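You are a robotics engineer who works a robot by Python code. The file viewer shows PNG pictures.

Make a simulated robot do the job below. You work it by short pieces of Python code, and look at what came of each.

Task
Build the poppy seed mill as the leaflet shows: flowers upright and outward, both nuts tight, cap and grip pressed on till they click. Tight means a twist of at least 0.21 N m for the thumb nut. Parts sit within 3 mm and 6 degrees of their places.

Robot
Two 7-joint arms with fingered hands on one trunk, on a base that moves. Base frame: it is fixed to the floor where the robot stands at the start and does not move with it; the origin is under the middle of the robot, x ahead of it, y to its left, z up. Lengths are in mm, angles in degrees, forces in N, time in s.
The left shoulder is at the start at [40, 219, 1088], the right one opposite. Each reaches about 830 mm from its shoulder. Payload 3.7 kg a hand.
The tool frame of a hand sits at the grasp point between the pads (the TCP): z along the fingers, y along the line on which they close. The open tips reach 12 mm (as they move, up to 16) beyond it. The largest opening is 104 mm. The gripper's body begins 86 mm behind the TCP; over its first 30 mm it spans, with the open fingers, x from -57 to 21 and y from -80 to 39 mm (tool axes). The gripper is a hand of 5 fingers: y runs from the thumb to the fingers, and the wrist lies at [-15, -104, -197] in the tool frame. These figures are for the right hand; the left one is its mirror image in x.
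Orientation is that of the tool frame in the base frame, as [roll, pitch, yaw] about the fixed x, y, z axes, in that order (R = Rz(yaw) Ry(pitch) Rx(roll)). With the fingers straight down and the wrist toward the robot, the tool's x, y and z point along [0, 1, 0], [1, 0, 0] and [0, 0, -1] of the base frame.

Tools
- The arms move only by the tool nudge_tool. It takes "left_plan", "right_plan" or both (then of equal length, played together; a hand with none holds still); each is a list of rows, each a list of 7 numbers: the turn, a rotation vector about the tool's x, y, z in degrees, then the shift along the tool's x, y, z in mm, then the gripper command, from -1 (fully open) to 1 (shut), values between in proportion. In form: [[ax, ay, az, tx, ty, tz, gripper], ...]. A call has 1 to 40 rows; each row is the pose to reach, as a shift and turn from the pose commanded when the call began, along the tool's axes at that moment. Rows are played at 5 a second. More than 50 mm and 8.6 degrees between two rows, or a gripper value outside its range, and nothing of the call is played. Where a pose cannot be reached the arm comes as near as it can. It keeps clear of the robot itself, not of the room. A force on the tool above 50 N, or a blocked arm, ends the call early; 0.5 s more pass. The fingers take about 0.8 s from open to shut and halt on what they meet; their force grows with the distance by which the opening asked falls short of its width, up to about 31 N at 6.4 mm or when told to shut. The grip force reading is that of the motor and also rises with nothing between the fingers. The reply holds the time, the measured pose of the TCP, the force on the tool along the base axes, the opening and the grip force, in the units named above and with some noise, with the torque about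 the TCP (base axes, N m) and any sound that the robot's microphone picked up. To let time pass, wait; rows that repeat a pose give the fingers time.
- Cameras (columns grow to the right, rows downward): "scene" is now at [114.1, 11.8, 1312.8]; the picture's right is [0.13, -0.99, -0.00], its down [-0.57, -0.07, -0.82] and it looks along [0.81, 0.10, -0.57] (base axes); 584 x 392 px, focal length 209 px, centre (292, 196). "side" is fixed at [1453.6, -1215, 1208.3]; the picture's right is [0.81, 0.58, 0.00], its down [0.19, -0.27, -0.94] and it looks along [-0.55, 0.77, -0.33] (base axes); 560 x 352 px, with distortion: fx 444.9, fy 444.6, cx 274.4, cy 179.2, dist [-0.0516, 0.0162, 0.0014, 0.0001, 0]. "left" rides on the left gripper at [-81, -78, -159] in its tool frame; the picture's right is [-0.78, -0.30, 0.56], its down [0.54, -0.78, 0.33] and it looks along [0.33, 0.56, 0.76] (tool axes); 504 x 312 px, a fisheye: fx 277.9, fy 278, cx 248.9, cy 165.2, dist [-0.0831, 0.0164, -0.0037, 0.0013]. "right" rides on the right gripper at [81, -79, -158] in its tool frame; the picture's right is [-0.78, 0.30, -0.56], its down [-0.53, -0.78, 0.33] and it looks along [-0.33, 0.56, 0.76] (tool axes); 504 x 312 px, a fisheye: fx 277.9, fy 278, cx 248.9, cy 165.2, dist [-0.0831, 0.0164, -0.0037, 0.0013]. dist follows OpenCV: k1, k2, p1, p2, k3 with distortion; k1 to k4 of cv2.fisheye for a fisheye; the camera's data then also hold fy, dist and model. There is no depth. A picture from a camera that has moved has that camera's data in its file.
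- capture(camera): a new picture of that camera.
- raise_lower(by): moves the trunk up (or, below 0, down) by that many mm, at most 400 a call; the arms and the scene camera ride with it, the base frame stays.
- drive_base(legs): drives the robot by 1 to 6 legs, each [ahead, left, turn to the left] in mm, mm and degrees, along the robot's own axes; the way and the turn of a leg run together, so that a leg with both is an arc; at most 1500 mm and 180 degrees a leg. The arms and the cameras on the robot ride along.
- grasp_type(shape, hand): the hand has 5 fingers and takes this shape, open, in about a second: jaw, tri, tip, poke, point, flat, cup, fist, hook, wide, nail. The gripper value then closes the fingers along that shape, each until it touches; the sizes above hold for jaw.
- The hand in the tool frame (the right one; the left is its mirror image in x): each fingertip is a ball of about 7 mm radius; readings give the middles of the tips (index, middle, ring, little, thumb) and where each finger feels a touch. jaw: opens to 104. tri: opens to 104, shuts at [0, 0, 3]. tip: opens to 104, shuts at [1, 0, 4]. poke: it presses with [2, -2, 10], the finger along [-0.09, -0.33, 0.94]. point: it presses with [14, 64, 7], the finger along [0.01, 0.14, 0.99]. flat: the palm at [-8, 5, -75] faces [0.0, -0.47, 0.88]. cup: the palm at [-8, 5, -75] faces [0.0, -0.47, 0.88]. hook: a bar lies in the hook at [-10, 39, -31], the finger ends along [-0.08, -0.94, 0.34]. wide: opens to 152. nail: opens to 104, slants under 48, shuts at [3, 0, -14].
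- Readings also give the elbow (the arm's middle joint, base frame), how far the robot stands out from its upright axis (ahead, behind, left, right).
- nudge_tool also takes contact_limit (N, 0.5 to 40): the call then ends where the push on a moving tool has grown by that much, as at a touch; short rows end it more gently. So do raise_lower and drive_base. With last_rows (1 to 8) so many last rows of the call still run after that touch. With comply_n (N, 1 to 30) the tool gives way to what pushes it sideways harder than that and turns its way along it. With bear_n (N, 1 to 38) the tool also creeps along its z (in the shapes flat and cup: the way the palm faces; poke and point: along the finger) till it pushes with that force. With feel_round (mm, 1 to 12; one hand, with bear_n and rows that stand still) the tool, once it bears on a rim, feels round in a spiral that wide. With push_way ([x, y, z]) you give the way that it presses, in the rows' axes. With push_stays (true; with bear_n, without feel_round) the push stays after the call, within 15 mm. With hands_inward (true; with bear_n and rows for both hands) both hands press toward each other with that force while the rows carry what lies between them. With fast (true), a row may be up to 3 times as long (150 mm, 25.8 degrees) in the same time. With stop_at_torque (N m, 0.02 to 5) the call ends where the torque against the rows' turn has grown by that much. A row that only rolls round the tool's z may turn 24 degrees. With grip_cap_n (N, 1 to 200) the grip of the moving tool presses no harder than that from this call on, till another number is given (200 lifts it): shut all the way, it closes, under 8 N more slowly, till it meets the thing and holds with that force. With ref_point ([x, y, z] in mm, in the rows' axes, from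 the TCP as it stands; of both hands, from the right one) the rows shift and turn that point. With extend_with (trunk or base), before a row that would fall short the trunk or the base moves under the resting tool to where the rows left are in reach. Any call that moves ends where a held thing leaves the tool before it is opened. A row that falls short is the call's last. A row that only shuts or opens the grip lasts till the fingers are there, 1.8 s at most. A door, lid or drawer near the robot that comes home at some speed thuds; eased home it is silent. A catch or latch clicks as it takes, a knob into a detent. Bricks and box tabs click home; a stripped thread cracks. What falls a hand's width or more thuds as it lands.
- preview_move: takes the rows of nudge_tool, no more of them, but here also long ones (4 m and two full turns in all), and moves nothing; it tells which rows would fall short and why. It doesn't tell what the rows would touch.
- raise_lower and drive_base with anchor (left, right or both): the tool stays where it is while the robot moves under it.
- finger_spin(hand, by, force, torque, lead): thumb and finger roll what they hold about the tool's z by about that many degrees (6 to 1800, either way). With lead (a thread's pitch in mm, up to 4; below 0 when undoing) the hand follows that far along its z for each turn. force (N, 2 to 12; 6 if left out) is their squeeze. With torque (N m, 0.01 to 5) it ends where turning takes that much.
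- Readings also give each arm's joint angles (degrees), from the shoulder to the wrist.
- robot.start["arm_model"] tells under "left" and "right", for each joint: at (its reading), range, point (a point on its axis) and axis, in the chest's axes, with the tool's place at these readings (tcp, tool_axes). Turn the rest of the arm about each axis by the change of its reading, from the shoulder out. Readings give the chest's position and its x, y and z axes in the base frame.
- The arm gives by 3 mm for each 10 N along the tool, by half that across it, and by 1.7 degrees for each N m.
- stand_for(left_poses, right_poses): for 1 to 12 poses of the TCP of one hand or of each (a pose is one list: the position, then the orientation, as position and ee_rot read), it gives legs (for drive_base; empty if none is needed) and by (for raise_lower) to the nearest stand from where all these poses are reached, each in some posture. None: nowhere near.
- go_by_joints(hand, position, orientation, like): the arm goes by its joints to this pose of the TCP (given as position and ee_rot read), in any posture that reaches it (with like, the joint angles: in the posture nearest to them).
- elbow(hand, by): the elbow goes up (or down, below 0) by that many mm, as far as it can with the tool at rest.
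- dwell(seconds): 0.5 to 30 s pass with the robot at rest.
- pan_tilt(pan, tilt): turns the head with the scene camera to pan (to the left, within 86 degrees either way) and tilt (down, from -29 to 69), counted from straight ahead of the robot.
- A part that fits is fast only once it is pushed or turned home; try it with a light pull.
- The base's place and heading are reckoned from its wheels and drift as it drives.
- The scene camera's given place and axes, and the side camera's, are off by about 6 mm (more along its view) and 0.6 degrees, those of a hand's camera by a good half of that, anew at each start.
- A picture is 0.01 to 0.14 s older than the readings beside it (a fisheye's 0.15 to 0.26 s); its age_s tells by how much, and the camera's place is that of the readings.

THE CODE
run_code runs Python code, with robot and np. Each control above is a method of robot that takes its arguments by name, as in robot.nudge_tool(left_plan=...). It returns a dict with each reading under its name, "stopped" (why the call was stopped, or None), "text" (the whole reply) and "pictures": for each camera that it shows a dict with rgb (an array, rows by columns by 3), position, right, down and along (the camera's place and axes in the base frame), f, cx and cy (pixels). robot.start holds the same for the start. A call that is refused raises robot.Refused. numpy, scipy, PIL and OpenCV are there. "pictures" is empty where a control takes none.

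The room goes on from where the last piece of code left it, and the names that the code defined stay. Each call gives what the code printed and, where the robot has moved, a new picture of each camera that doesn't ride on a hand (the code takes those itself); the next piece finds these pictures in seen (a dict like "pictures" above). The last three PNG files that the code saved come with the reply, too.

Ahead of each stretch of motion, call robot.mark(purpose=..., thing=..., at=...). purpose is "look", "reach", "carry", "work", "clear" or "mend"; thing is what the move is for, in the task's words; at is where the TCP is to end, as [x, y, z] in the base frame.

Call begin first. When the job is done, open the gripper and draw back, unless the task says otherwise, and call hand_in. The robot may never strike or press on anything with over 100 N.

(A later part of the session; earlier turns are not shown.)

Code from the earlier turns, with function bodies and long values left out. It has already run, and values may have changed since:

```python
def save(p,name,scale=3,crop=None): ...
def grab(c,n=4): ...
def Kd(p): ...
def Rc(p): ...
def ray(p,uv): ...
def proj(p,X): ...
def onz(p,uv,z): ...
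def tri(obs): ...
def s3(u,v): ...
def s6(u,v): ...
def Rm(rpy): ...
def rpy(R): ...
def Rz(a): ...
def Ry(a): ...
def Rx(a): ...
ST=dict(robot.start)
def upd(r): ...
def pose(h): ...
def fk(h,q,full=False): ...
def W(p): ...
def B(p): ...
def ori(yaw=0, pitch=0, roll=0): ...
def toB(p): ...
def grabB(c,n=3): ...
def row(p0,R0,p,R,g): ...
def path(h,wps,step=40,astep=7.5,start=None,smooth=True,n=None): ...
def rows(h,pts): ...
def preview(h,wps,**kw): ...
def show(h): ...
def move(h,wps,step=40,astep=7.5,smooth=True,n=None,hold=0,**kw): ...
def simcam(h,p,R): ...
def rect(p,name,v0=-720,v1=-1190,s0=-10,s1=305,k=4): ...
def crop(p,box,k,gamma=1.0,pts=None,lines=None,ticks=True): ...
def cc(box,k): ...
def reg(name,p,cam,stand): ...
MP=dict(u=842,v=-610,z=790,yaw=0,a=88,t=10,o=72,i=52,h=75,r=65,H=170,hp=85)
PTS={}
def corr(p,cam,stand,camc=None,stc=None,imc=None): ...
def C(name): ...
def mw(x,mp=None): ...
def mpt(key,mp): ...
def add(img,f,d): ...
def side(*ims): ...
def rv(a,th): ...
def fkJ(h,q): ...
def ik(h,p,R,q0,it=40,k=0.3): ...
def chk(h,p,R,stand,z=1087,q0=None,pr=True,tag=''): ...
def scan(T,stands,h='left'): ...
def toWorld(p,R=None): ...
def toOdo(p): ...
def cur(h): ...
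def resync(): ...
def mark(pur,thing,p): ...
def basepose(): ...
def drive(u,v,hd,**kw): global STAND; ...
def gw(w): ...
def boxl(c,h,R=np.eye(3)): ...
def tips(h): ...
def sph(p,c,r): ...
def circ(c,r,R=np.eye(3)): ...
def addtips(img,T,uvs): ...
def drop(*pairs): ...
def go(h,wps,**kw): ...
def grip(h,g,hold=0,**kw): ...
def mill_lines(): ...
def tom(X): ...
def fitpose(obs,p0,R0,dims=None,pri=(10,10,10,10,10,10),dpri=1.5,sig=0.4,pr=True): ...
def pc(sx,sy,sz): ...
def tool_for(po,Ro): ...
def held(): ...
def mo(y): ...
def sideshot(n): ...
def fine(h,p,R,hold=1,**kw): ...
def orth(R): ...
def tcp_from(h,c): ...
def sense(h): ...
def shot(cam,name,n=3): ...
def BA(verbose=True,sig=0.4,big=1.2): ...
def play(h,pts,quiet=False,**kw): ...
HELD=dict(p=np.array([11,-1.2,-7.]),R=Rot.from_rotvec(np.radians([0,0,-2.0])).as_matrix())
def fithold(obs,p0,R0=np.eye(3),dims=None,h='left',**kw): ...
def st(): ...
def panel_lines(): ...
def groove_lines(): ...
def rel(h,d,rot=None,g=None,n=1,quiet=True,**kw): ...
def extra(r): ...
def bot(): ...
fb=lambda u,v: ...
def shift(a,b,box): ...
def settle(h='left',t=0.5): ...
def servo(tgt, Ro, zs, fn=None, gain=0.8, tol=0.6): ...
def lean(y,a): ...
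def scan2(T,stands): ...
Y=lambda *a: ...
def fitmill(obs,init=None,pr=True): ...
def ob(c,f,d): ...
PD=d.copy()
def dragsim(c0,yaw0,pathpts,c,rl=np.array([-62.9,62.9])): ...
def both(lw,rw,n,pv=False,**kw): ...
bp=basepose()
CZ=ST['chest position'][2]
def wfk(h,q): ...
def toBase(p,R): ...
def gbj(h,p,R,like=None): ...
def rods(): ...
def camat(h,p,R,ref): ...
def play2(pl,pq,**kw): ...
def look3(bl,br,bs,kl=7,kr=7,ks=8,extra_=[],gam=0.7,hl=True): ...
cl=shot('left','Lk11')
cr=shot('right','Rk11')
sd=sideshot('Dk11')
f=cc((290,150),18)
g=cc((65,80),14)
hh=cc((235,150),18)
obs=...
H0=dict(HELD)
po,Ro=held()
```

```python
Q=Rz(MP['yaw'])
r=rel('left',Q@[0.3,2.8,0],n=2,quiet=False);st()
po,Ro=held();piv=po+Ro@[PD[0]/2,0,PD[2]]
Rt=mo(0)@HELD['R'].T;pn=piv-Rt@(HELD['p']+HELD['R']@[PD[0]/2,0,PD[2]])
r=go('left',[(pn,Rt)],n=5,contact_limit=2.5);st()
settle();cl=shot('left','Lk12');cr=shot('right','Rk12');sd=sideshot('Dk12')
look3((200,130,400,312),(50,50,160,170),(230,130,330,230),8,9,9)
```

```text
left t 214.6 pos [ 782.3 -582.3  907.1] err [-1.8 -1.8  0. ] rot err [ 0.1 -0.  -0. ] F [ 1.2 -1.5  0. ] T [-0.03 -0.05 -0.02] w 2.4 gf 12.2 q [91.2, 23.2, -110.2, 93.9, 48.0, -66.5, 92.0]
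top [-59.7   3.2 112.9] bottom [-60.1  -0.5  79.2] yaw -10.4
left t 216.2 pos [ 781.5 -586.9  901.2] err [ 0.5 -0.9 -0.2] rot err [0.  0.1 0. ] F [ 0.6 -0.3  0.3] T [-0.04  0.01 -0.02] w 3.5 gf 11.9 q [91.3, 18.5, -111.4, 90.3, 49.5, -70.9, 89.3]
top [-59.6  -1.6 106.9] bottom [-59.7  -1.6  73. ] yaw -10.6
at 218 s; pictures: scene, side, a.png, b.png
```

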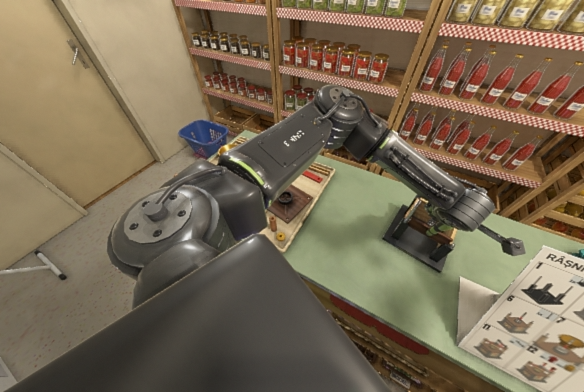

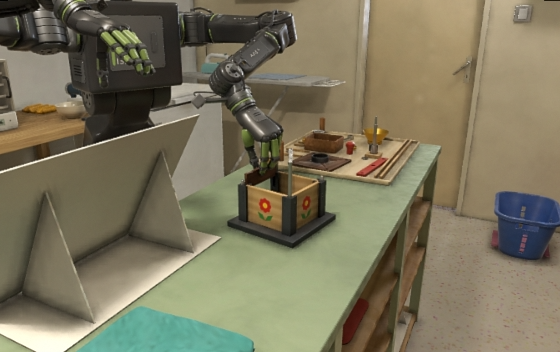

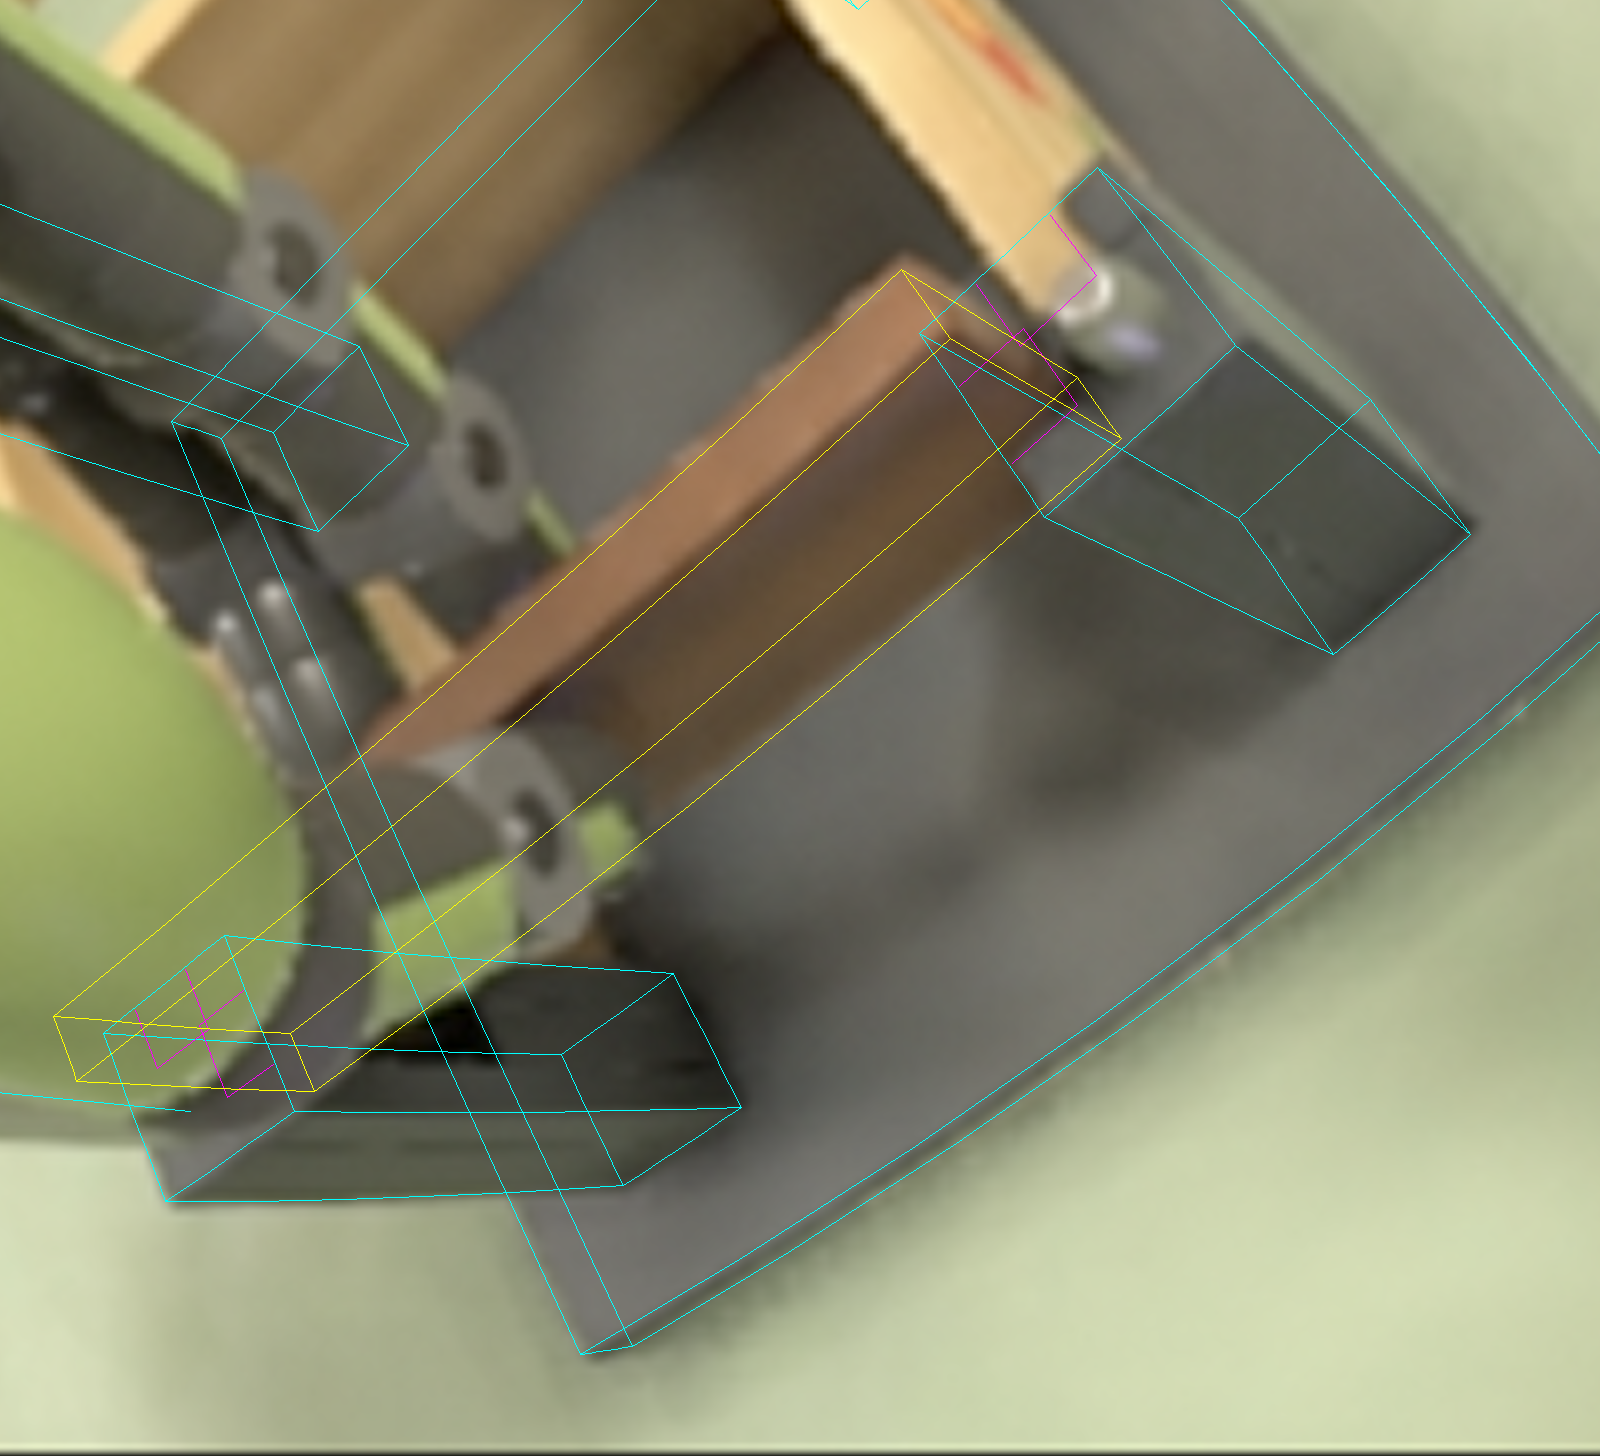

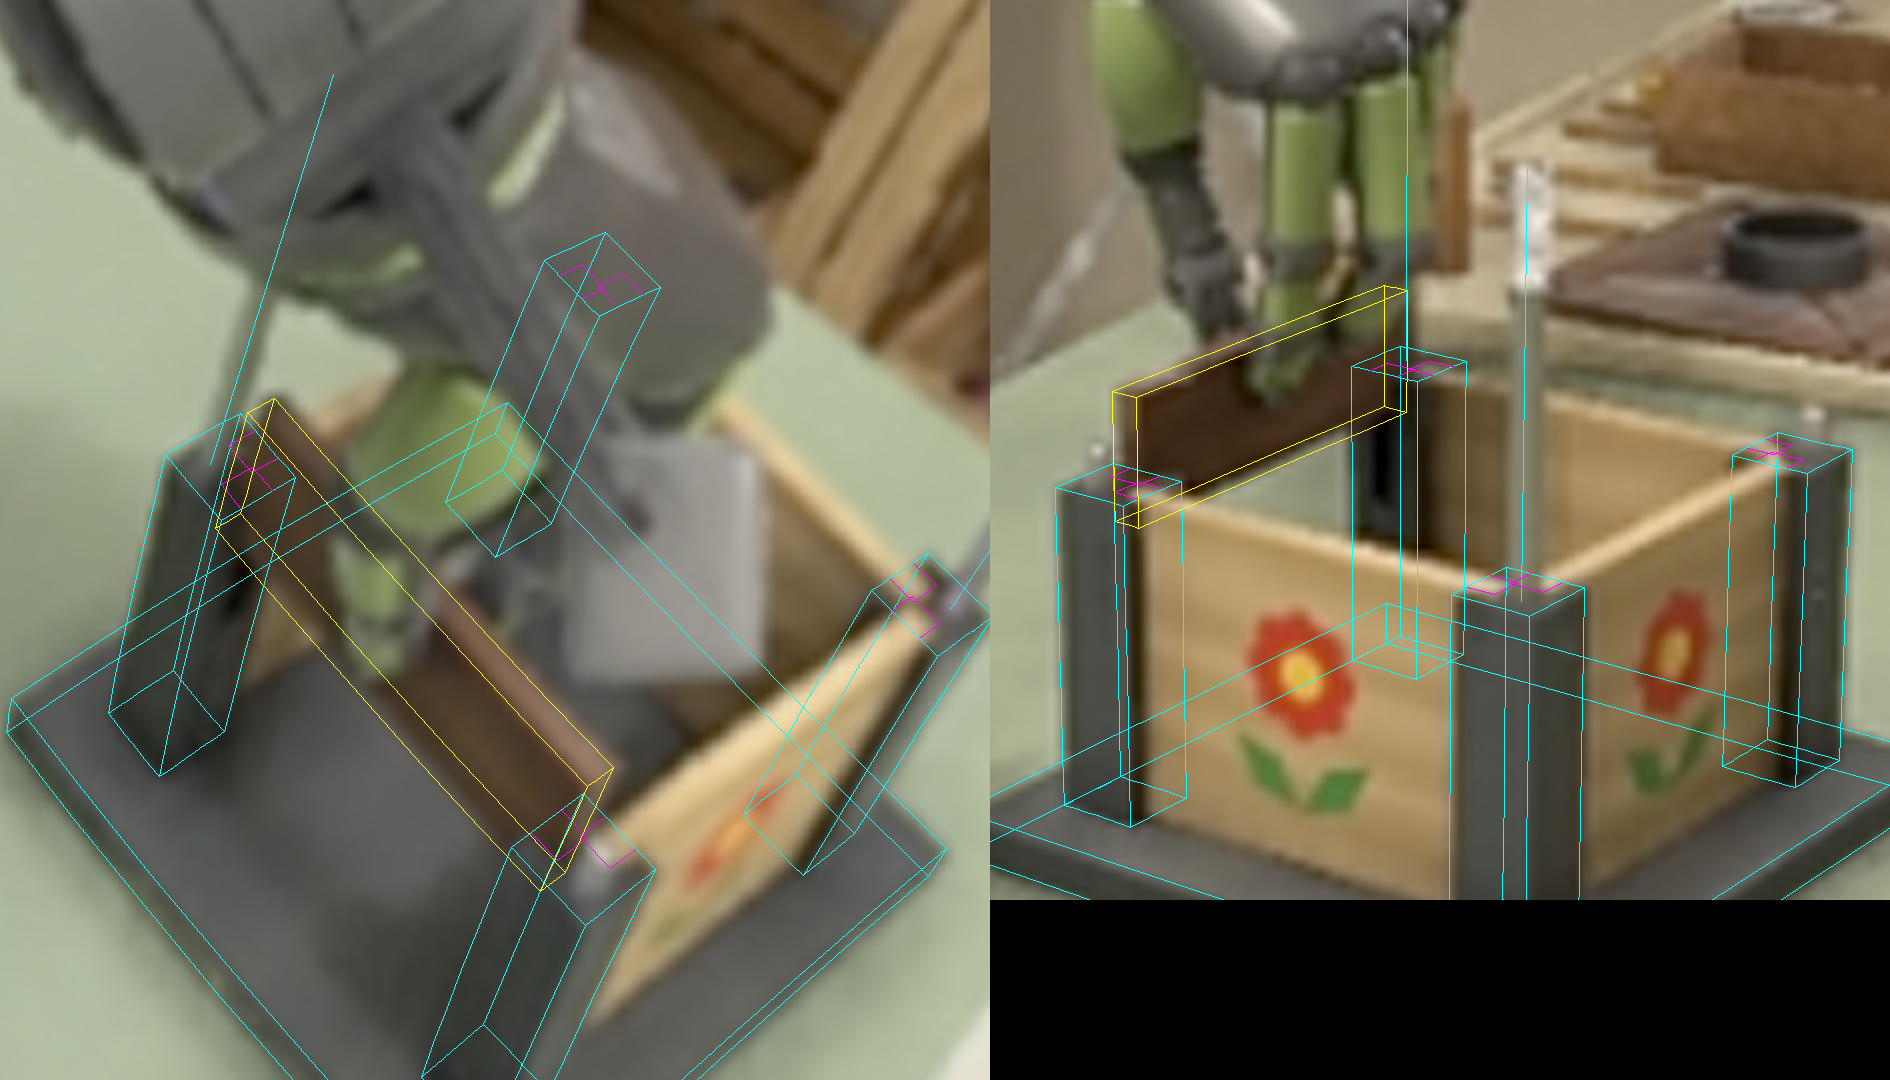

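```python
r=rel('left',[0,0,-27],n=9,contact_limit=3.5,quiet=False);st()
settle();cl=shot('left','Lk13');cr=shot('right','Rk13');sd=sideshot('Dk13')
look3((200,130,400,312),(50,50,160,170),(230,130,330,230),8,9,9)
```

```text
left t 221.8 pos [ 782.1 -586.6  875. ] err [ 1.2 -1.   1. ] rot err [-0.   0.  -0.1] F [0.3 1.5 3.2] T [-0.02 -0.04  0.  ] w 2.9 gf 11.9 q [88.1, 17.7, -112.2, 88.3, 46.6, -69.5, 90.5]
top [-59.2  -1.1  80.8] bottom [-59.2  -1.2  46.9] yaw -10.6
at 223 s; pictures: scene, side, a.png, b.png
```

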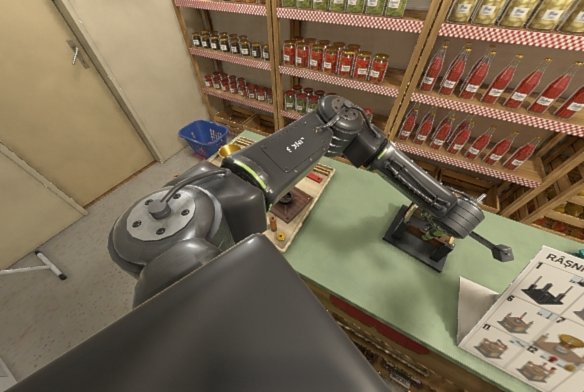

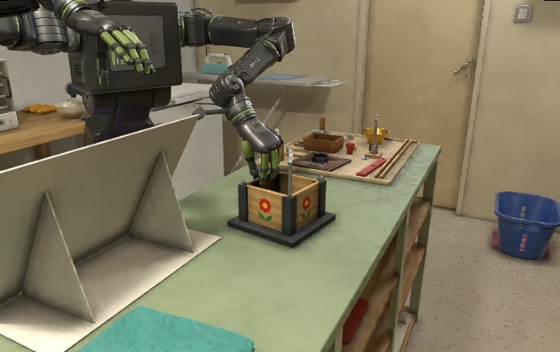

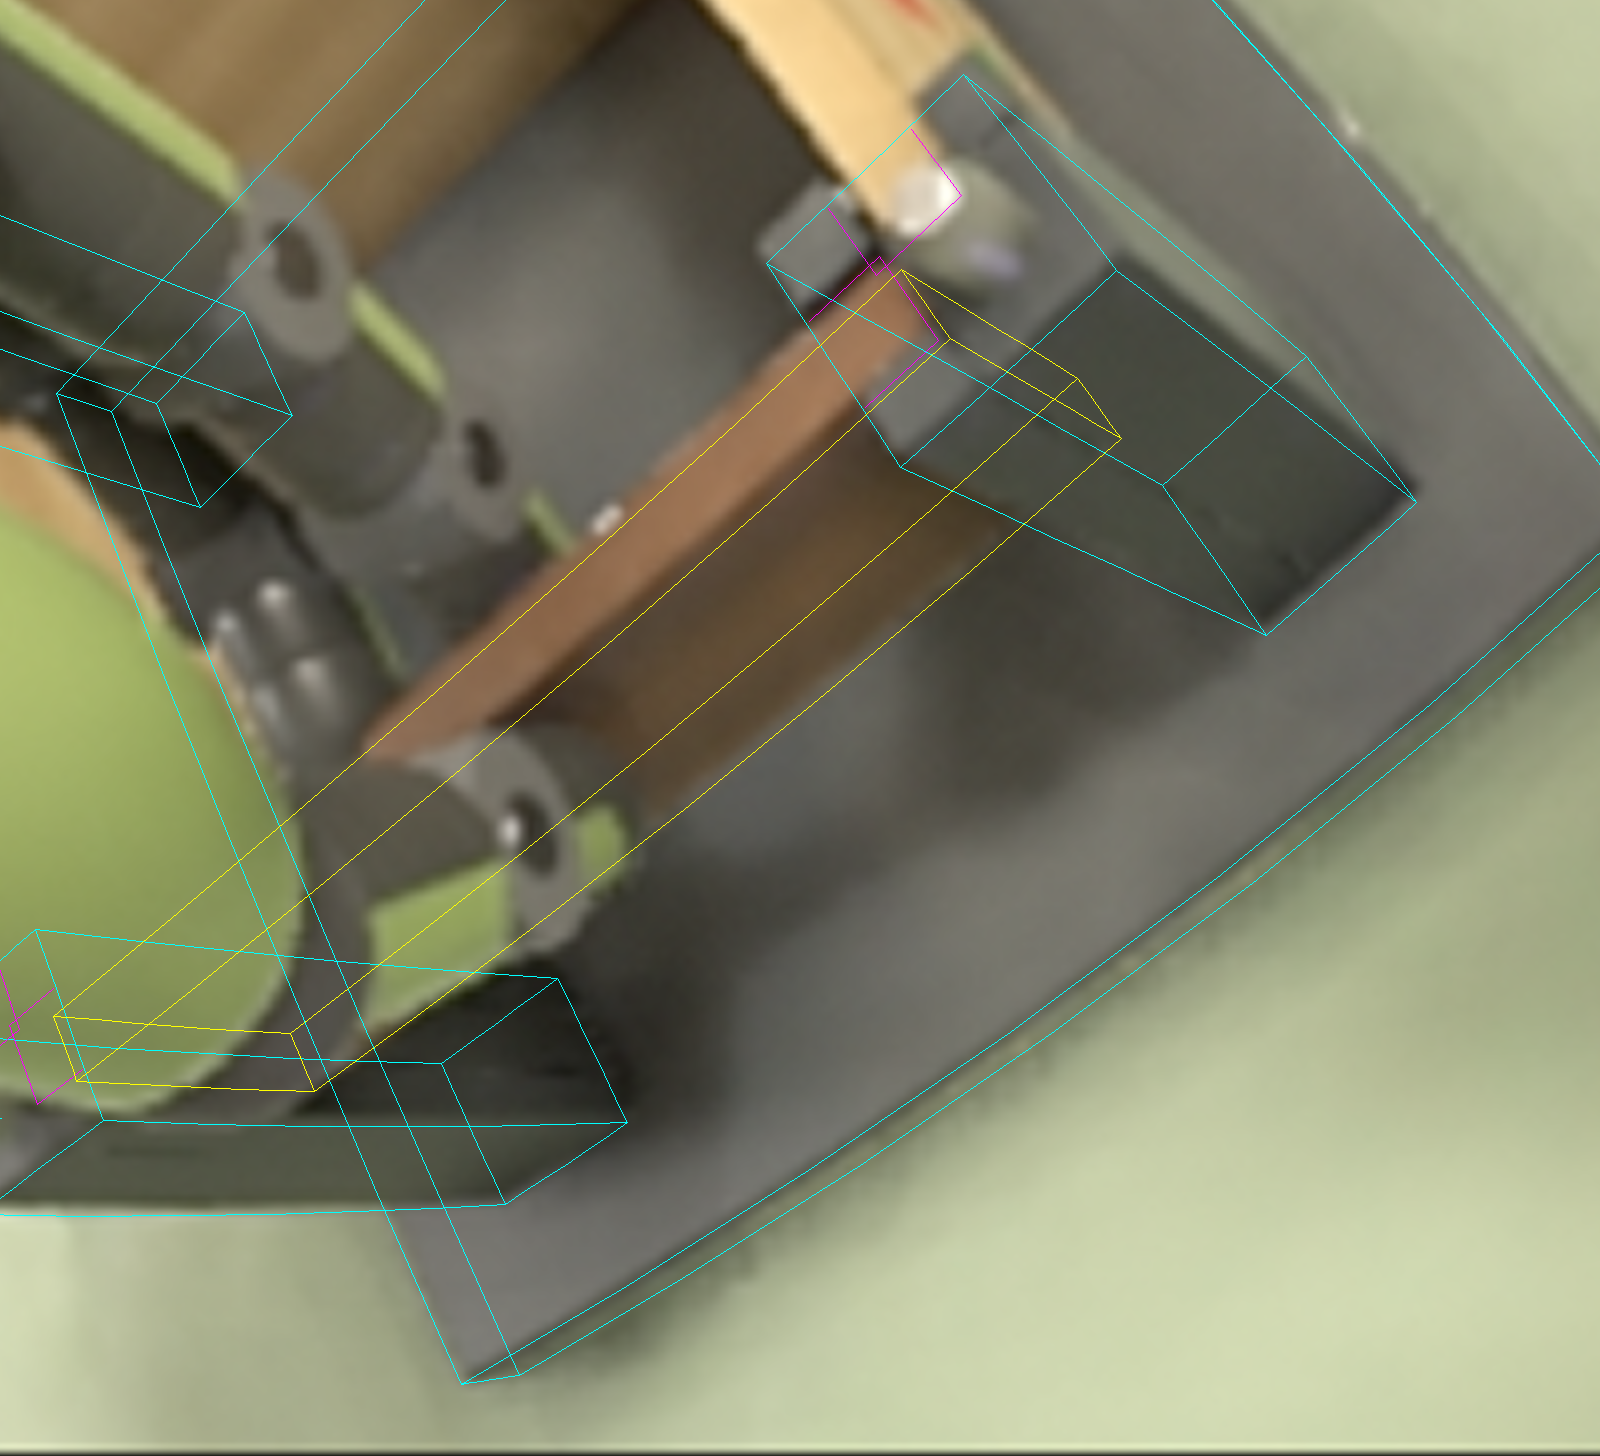

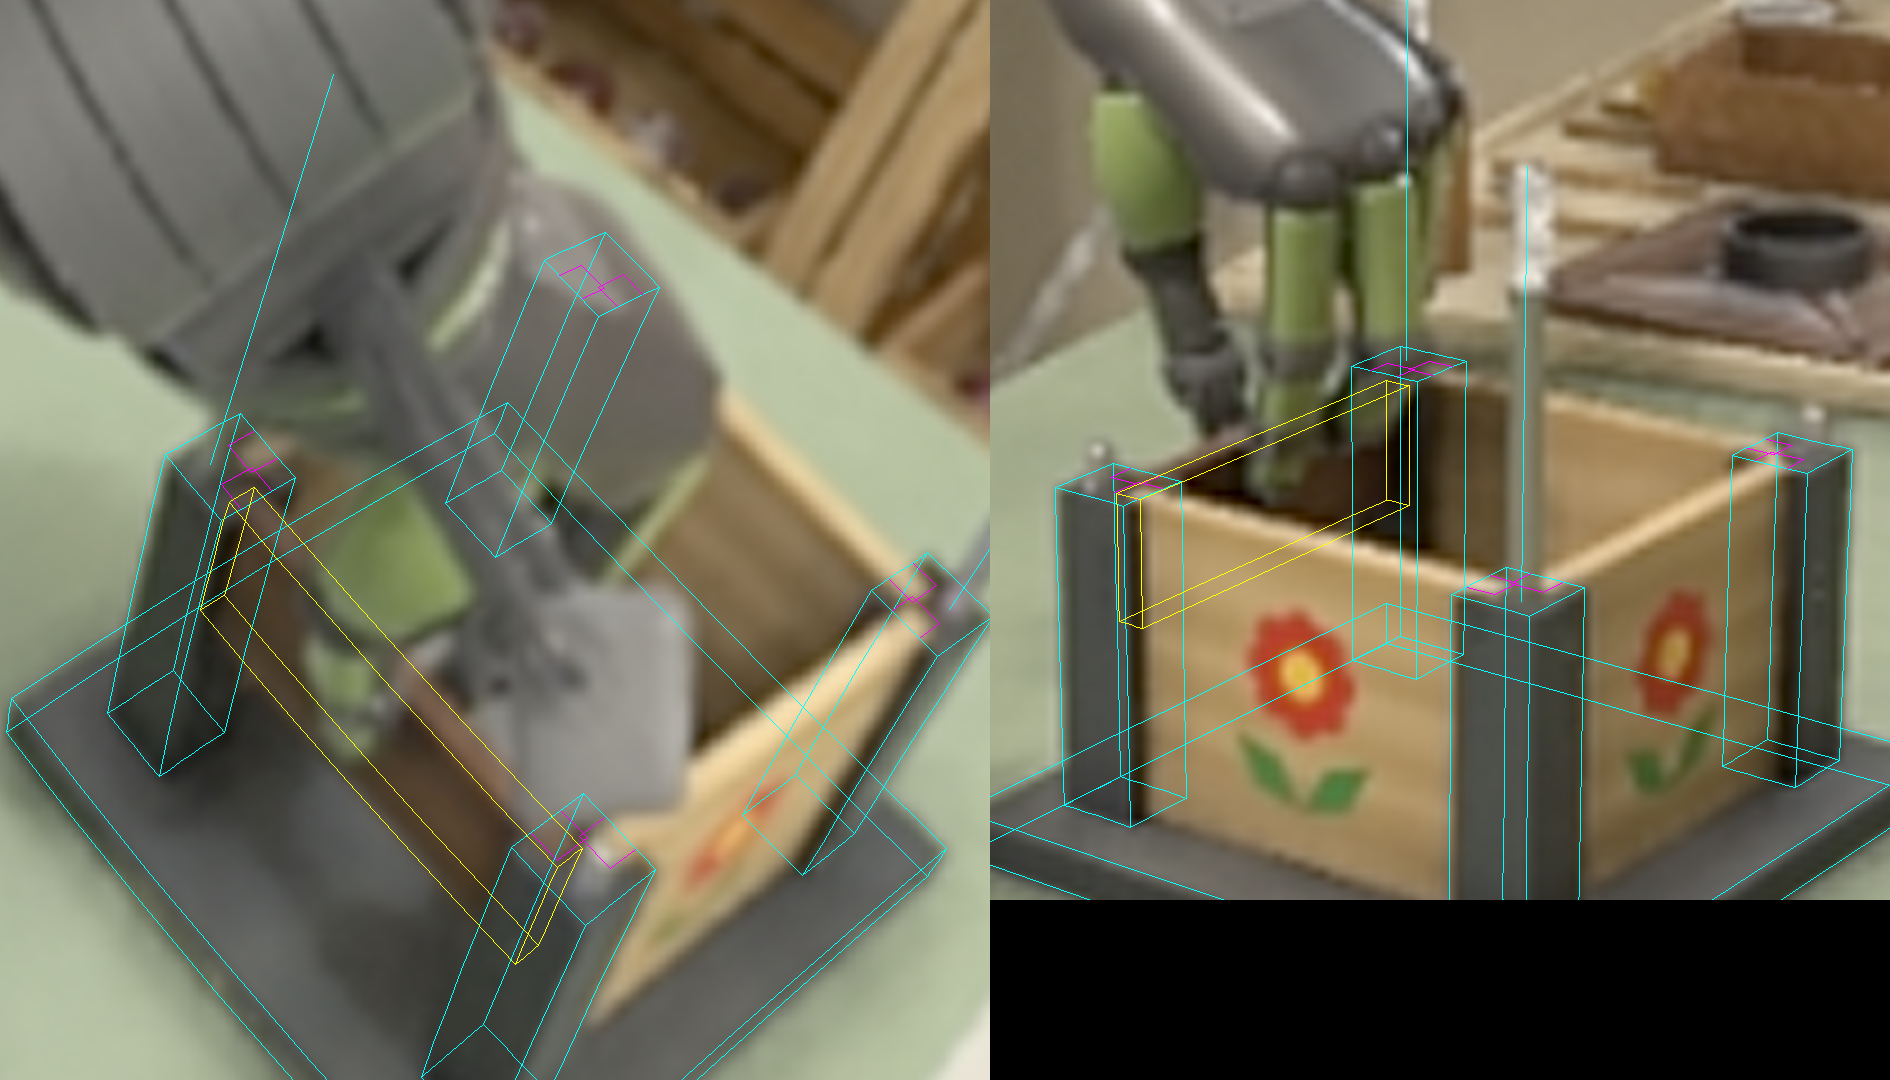

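```python
DC=(PTS['drBL']+PTS['drBR']+PTS['drFL']+PTS['drFR'])/4;print(DC)
Rd=lean(-90,35);pd_=np.array([DC[0]-17,DC[1],823.])
Rdm=Q@Rd
q=np.array(ST['left_joint angles'])
for tag,p,R in[('pre',pd_+[0,0,70],Rd),('grasp',pd_,Rd),('front',mw([-175,0,38]),Rdm),('in',mw([-88,0,38]),Rdm),('knob',mw([-76,0,23]),Rdm)]:
    chk('left',p,R,bp,z=CZ,tag=tag)
resync();p0,R0=cur('left')
wps=[(p0+[0,0,135],R0,gw(30)),([740,-400,1030],lean(-35,12),gw(50)),([680,-100,960],lean(-75,30),-1),(pd_+[0,0,70],Rd,-1)]
preview('left',wps);
```

```text
[699.81265864  42.71458196 830.52257483]
pre        left err 0 margin 16 [ 119  131 -118   88  120  -69 -129] elbow [ 306.   55. 1098.]
grasp      left err 0 margin 12 [ 134  135 -128   80  111  -72 -134] elbow [ 317.   32. 1044.]
front      left err 0 margin 28 [ 45  38 -78 116  18 -51  -3] elbow [ 604. -149. 1019.]
in         left err 0 margin 45 [ 50  35 -75  99  34 -41 -17] elbow [ 621. -170. 1034.]
knob       left err 0 margin 49 [ 50  34 -75  95  35 -39 -20] elbow [ 619. -176. 1030.]
23 rows: every row is in reach
left fingertips at the last pose, as now bent (base frame): [[660.0, 152.0, 886.0], [671.0, 157.0, 901.0], [647.0, 158.0, 962.0], [654.0, 160.0, 974.0], [661.0, 171.0, 889.0]]
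at 225 s; pictures: scene, side
```

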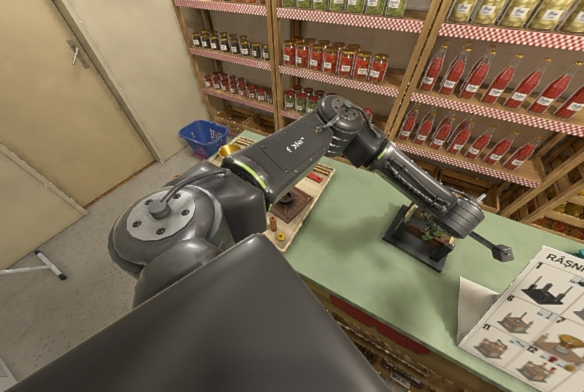

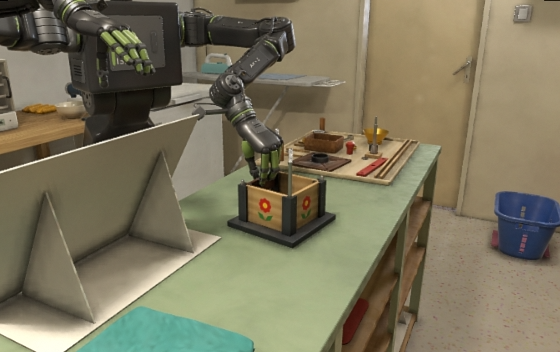

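```python
mark('clear','front rail',p0+[0,0,135])
r=move('left',[(p0+[0,0,1],R0,gw(26))],n=2,hold=1,quiet=True)
r=move('left',[(p0+[0,0,135],R0,gw(26))],step=25)
assert r['stopped'] is None
cr=shot('right','Rk14')
mark('reach','drawer',pd_)
r=move('left',wps[1:])
settle();cl=shot('left','Ld0');cs=shot('scene','Sd0');sd=sideshot('Dd0')
def drl(c=None,yaw=0,dims=(116,89,43)):
    c=DC if c is None else c
    return boxl(np.array(c)-[0,0,dims[2]/2],np.array(dims)/2,Rz(yaw))
crop(cl,(0,0,504,312),3.8,0.8,lines=drl()).save('a.png')
crop(shot('right','Rk15'),(20,40,180,200),7,0.7,lines=mill_lines()+rods()).save('b.png')
```

```text
left t 229.0 pos [ 780.1 -587.  1008.6] err [-2.  -0.4 -1.4] rot err [ 0.2 -0.  -0.1] F [-0.7  0.3  0. ] T [-0.02  0.03 -0.01] w 26.2 gf 0.1 q [101.5, 20.6, -104.9, 93.8, 60.3, -78.0, 82.3]
left t 233.3 pos [683.7  45.3 894. ] err [0.9 2.6 1. ] rot err [-0.3 -0.  -0.1] F [-1.3  0.4  0.7] T [-0.05  0.01  0.  ] w 98.8 gf 0.0 q [118.2, 130.8, -117.5, 87.5, 120.8, -69.3, -129.0]
at 237 s; pictures: scene, side, a.png, b.png
```

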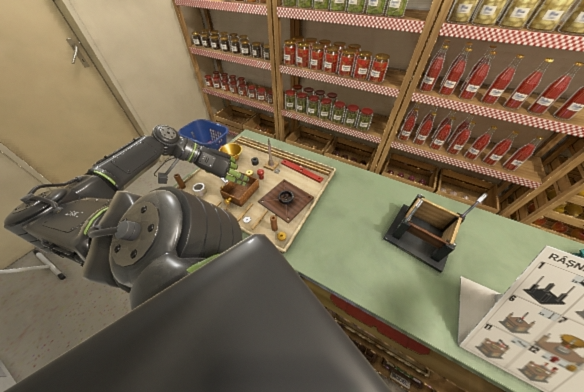

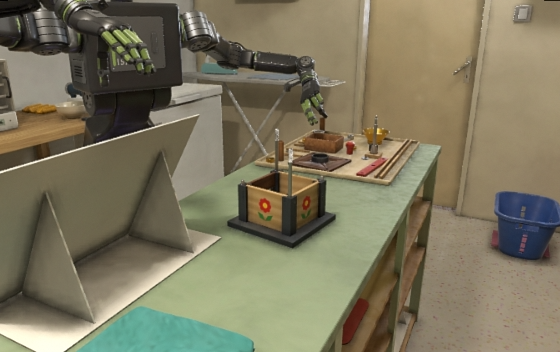

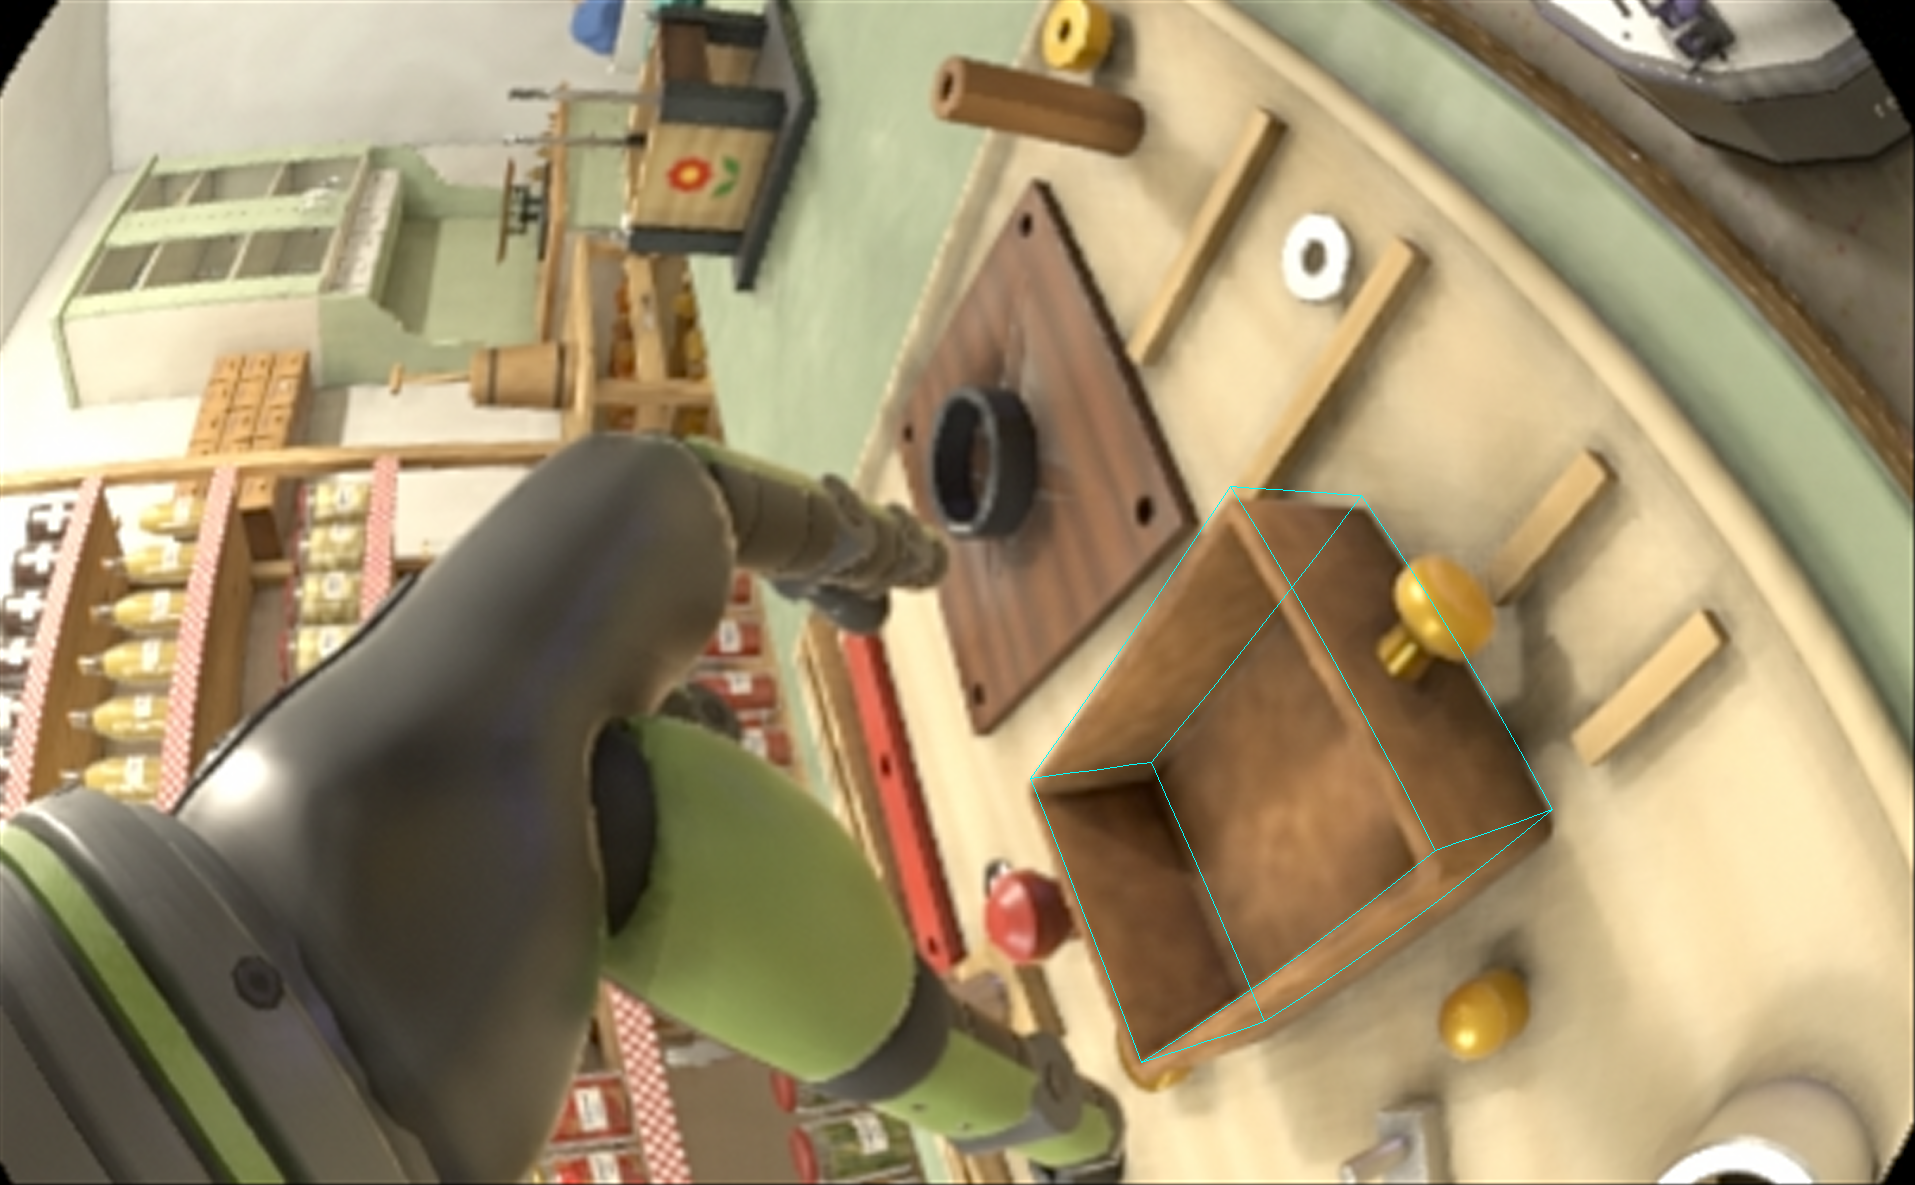

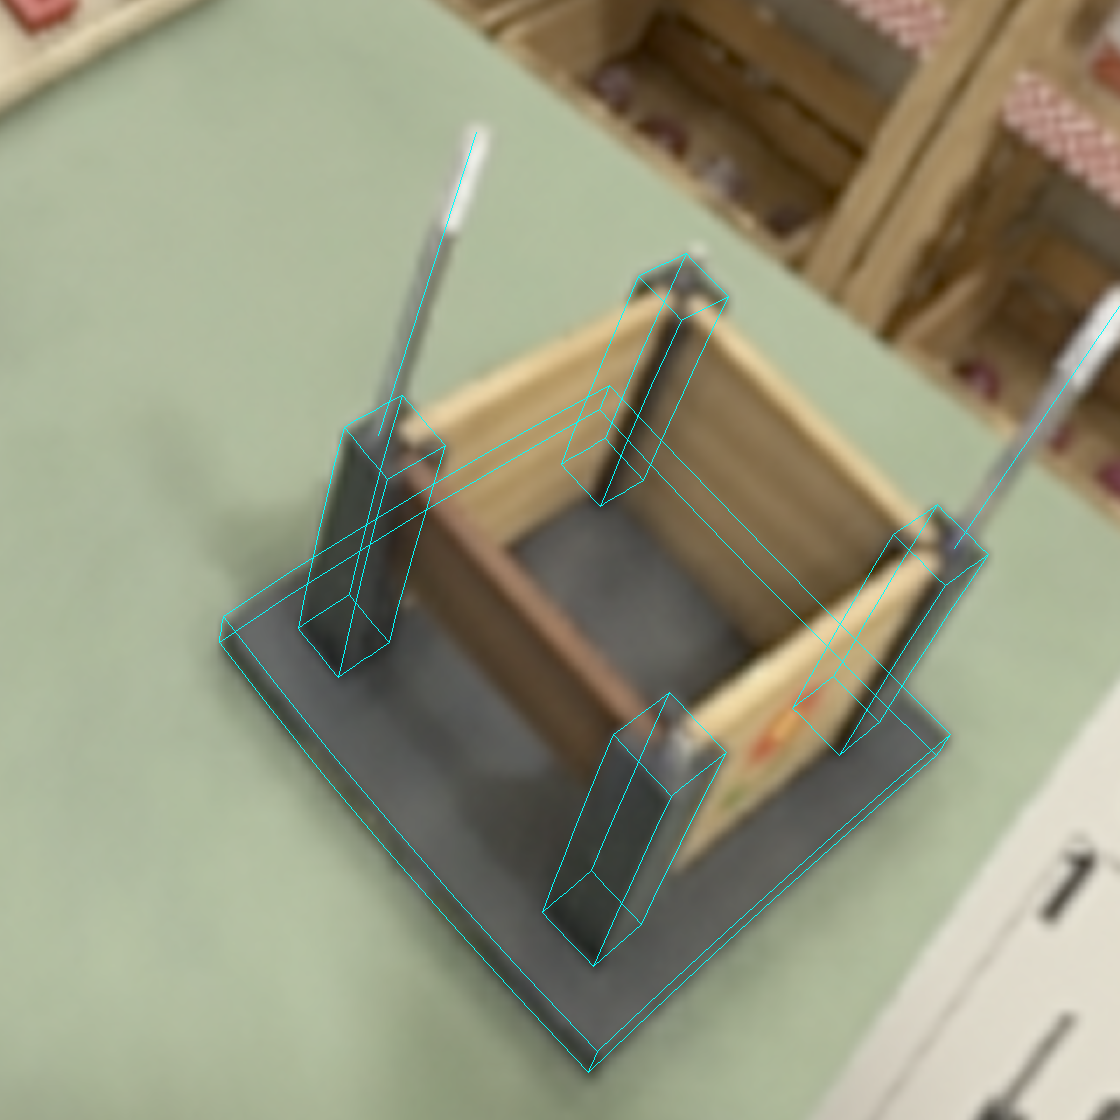

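```python
P=[PTS[k] for k in('dkBL','dkBR','dkFL','dkFR','brL','brM','nut1','sl1','wa1','knob','pin','ring')]
crop(cl,(255,110,425,300),9,0.7,pts=P).save('a.png')
crop(cl,(120,0,380,200),7,0.7,pts=P,lines=mill_lines()+rods()).save('b.png')
u_=proj(sd,DC);print(u_);u2=proj(cs,DC);print(u2)
side(crop(sd,(295,115,355,165),16,0.7,lines=drl()),crop(cs,(210,160,270,215),16,0.7,lines=drl())).save('c.png')
```

```text
[323.71301844 136.52926568]
[239.13105501 184.63377825]
at 237 s; pictures: a.png, b.png, c.png
```

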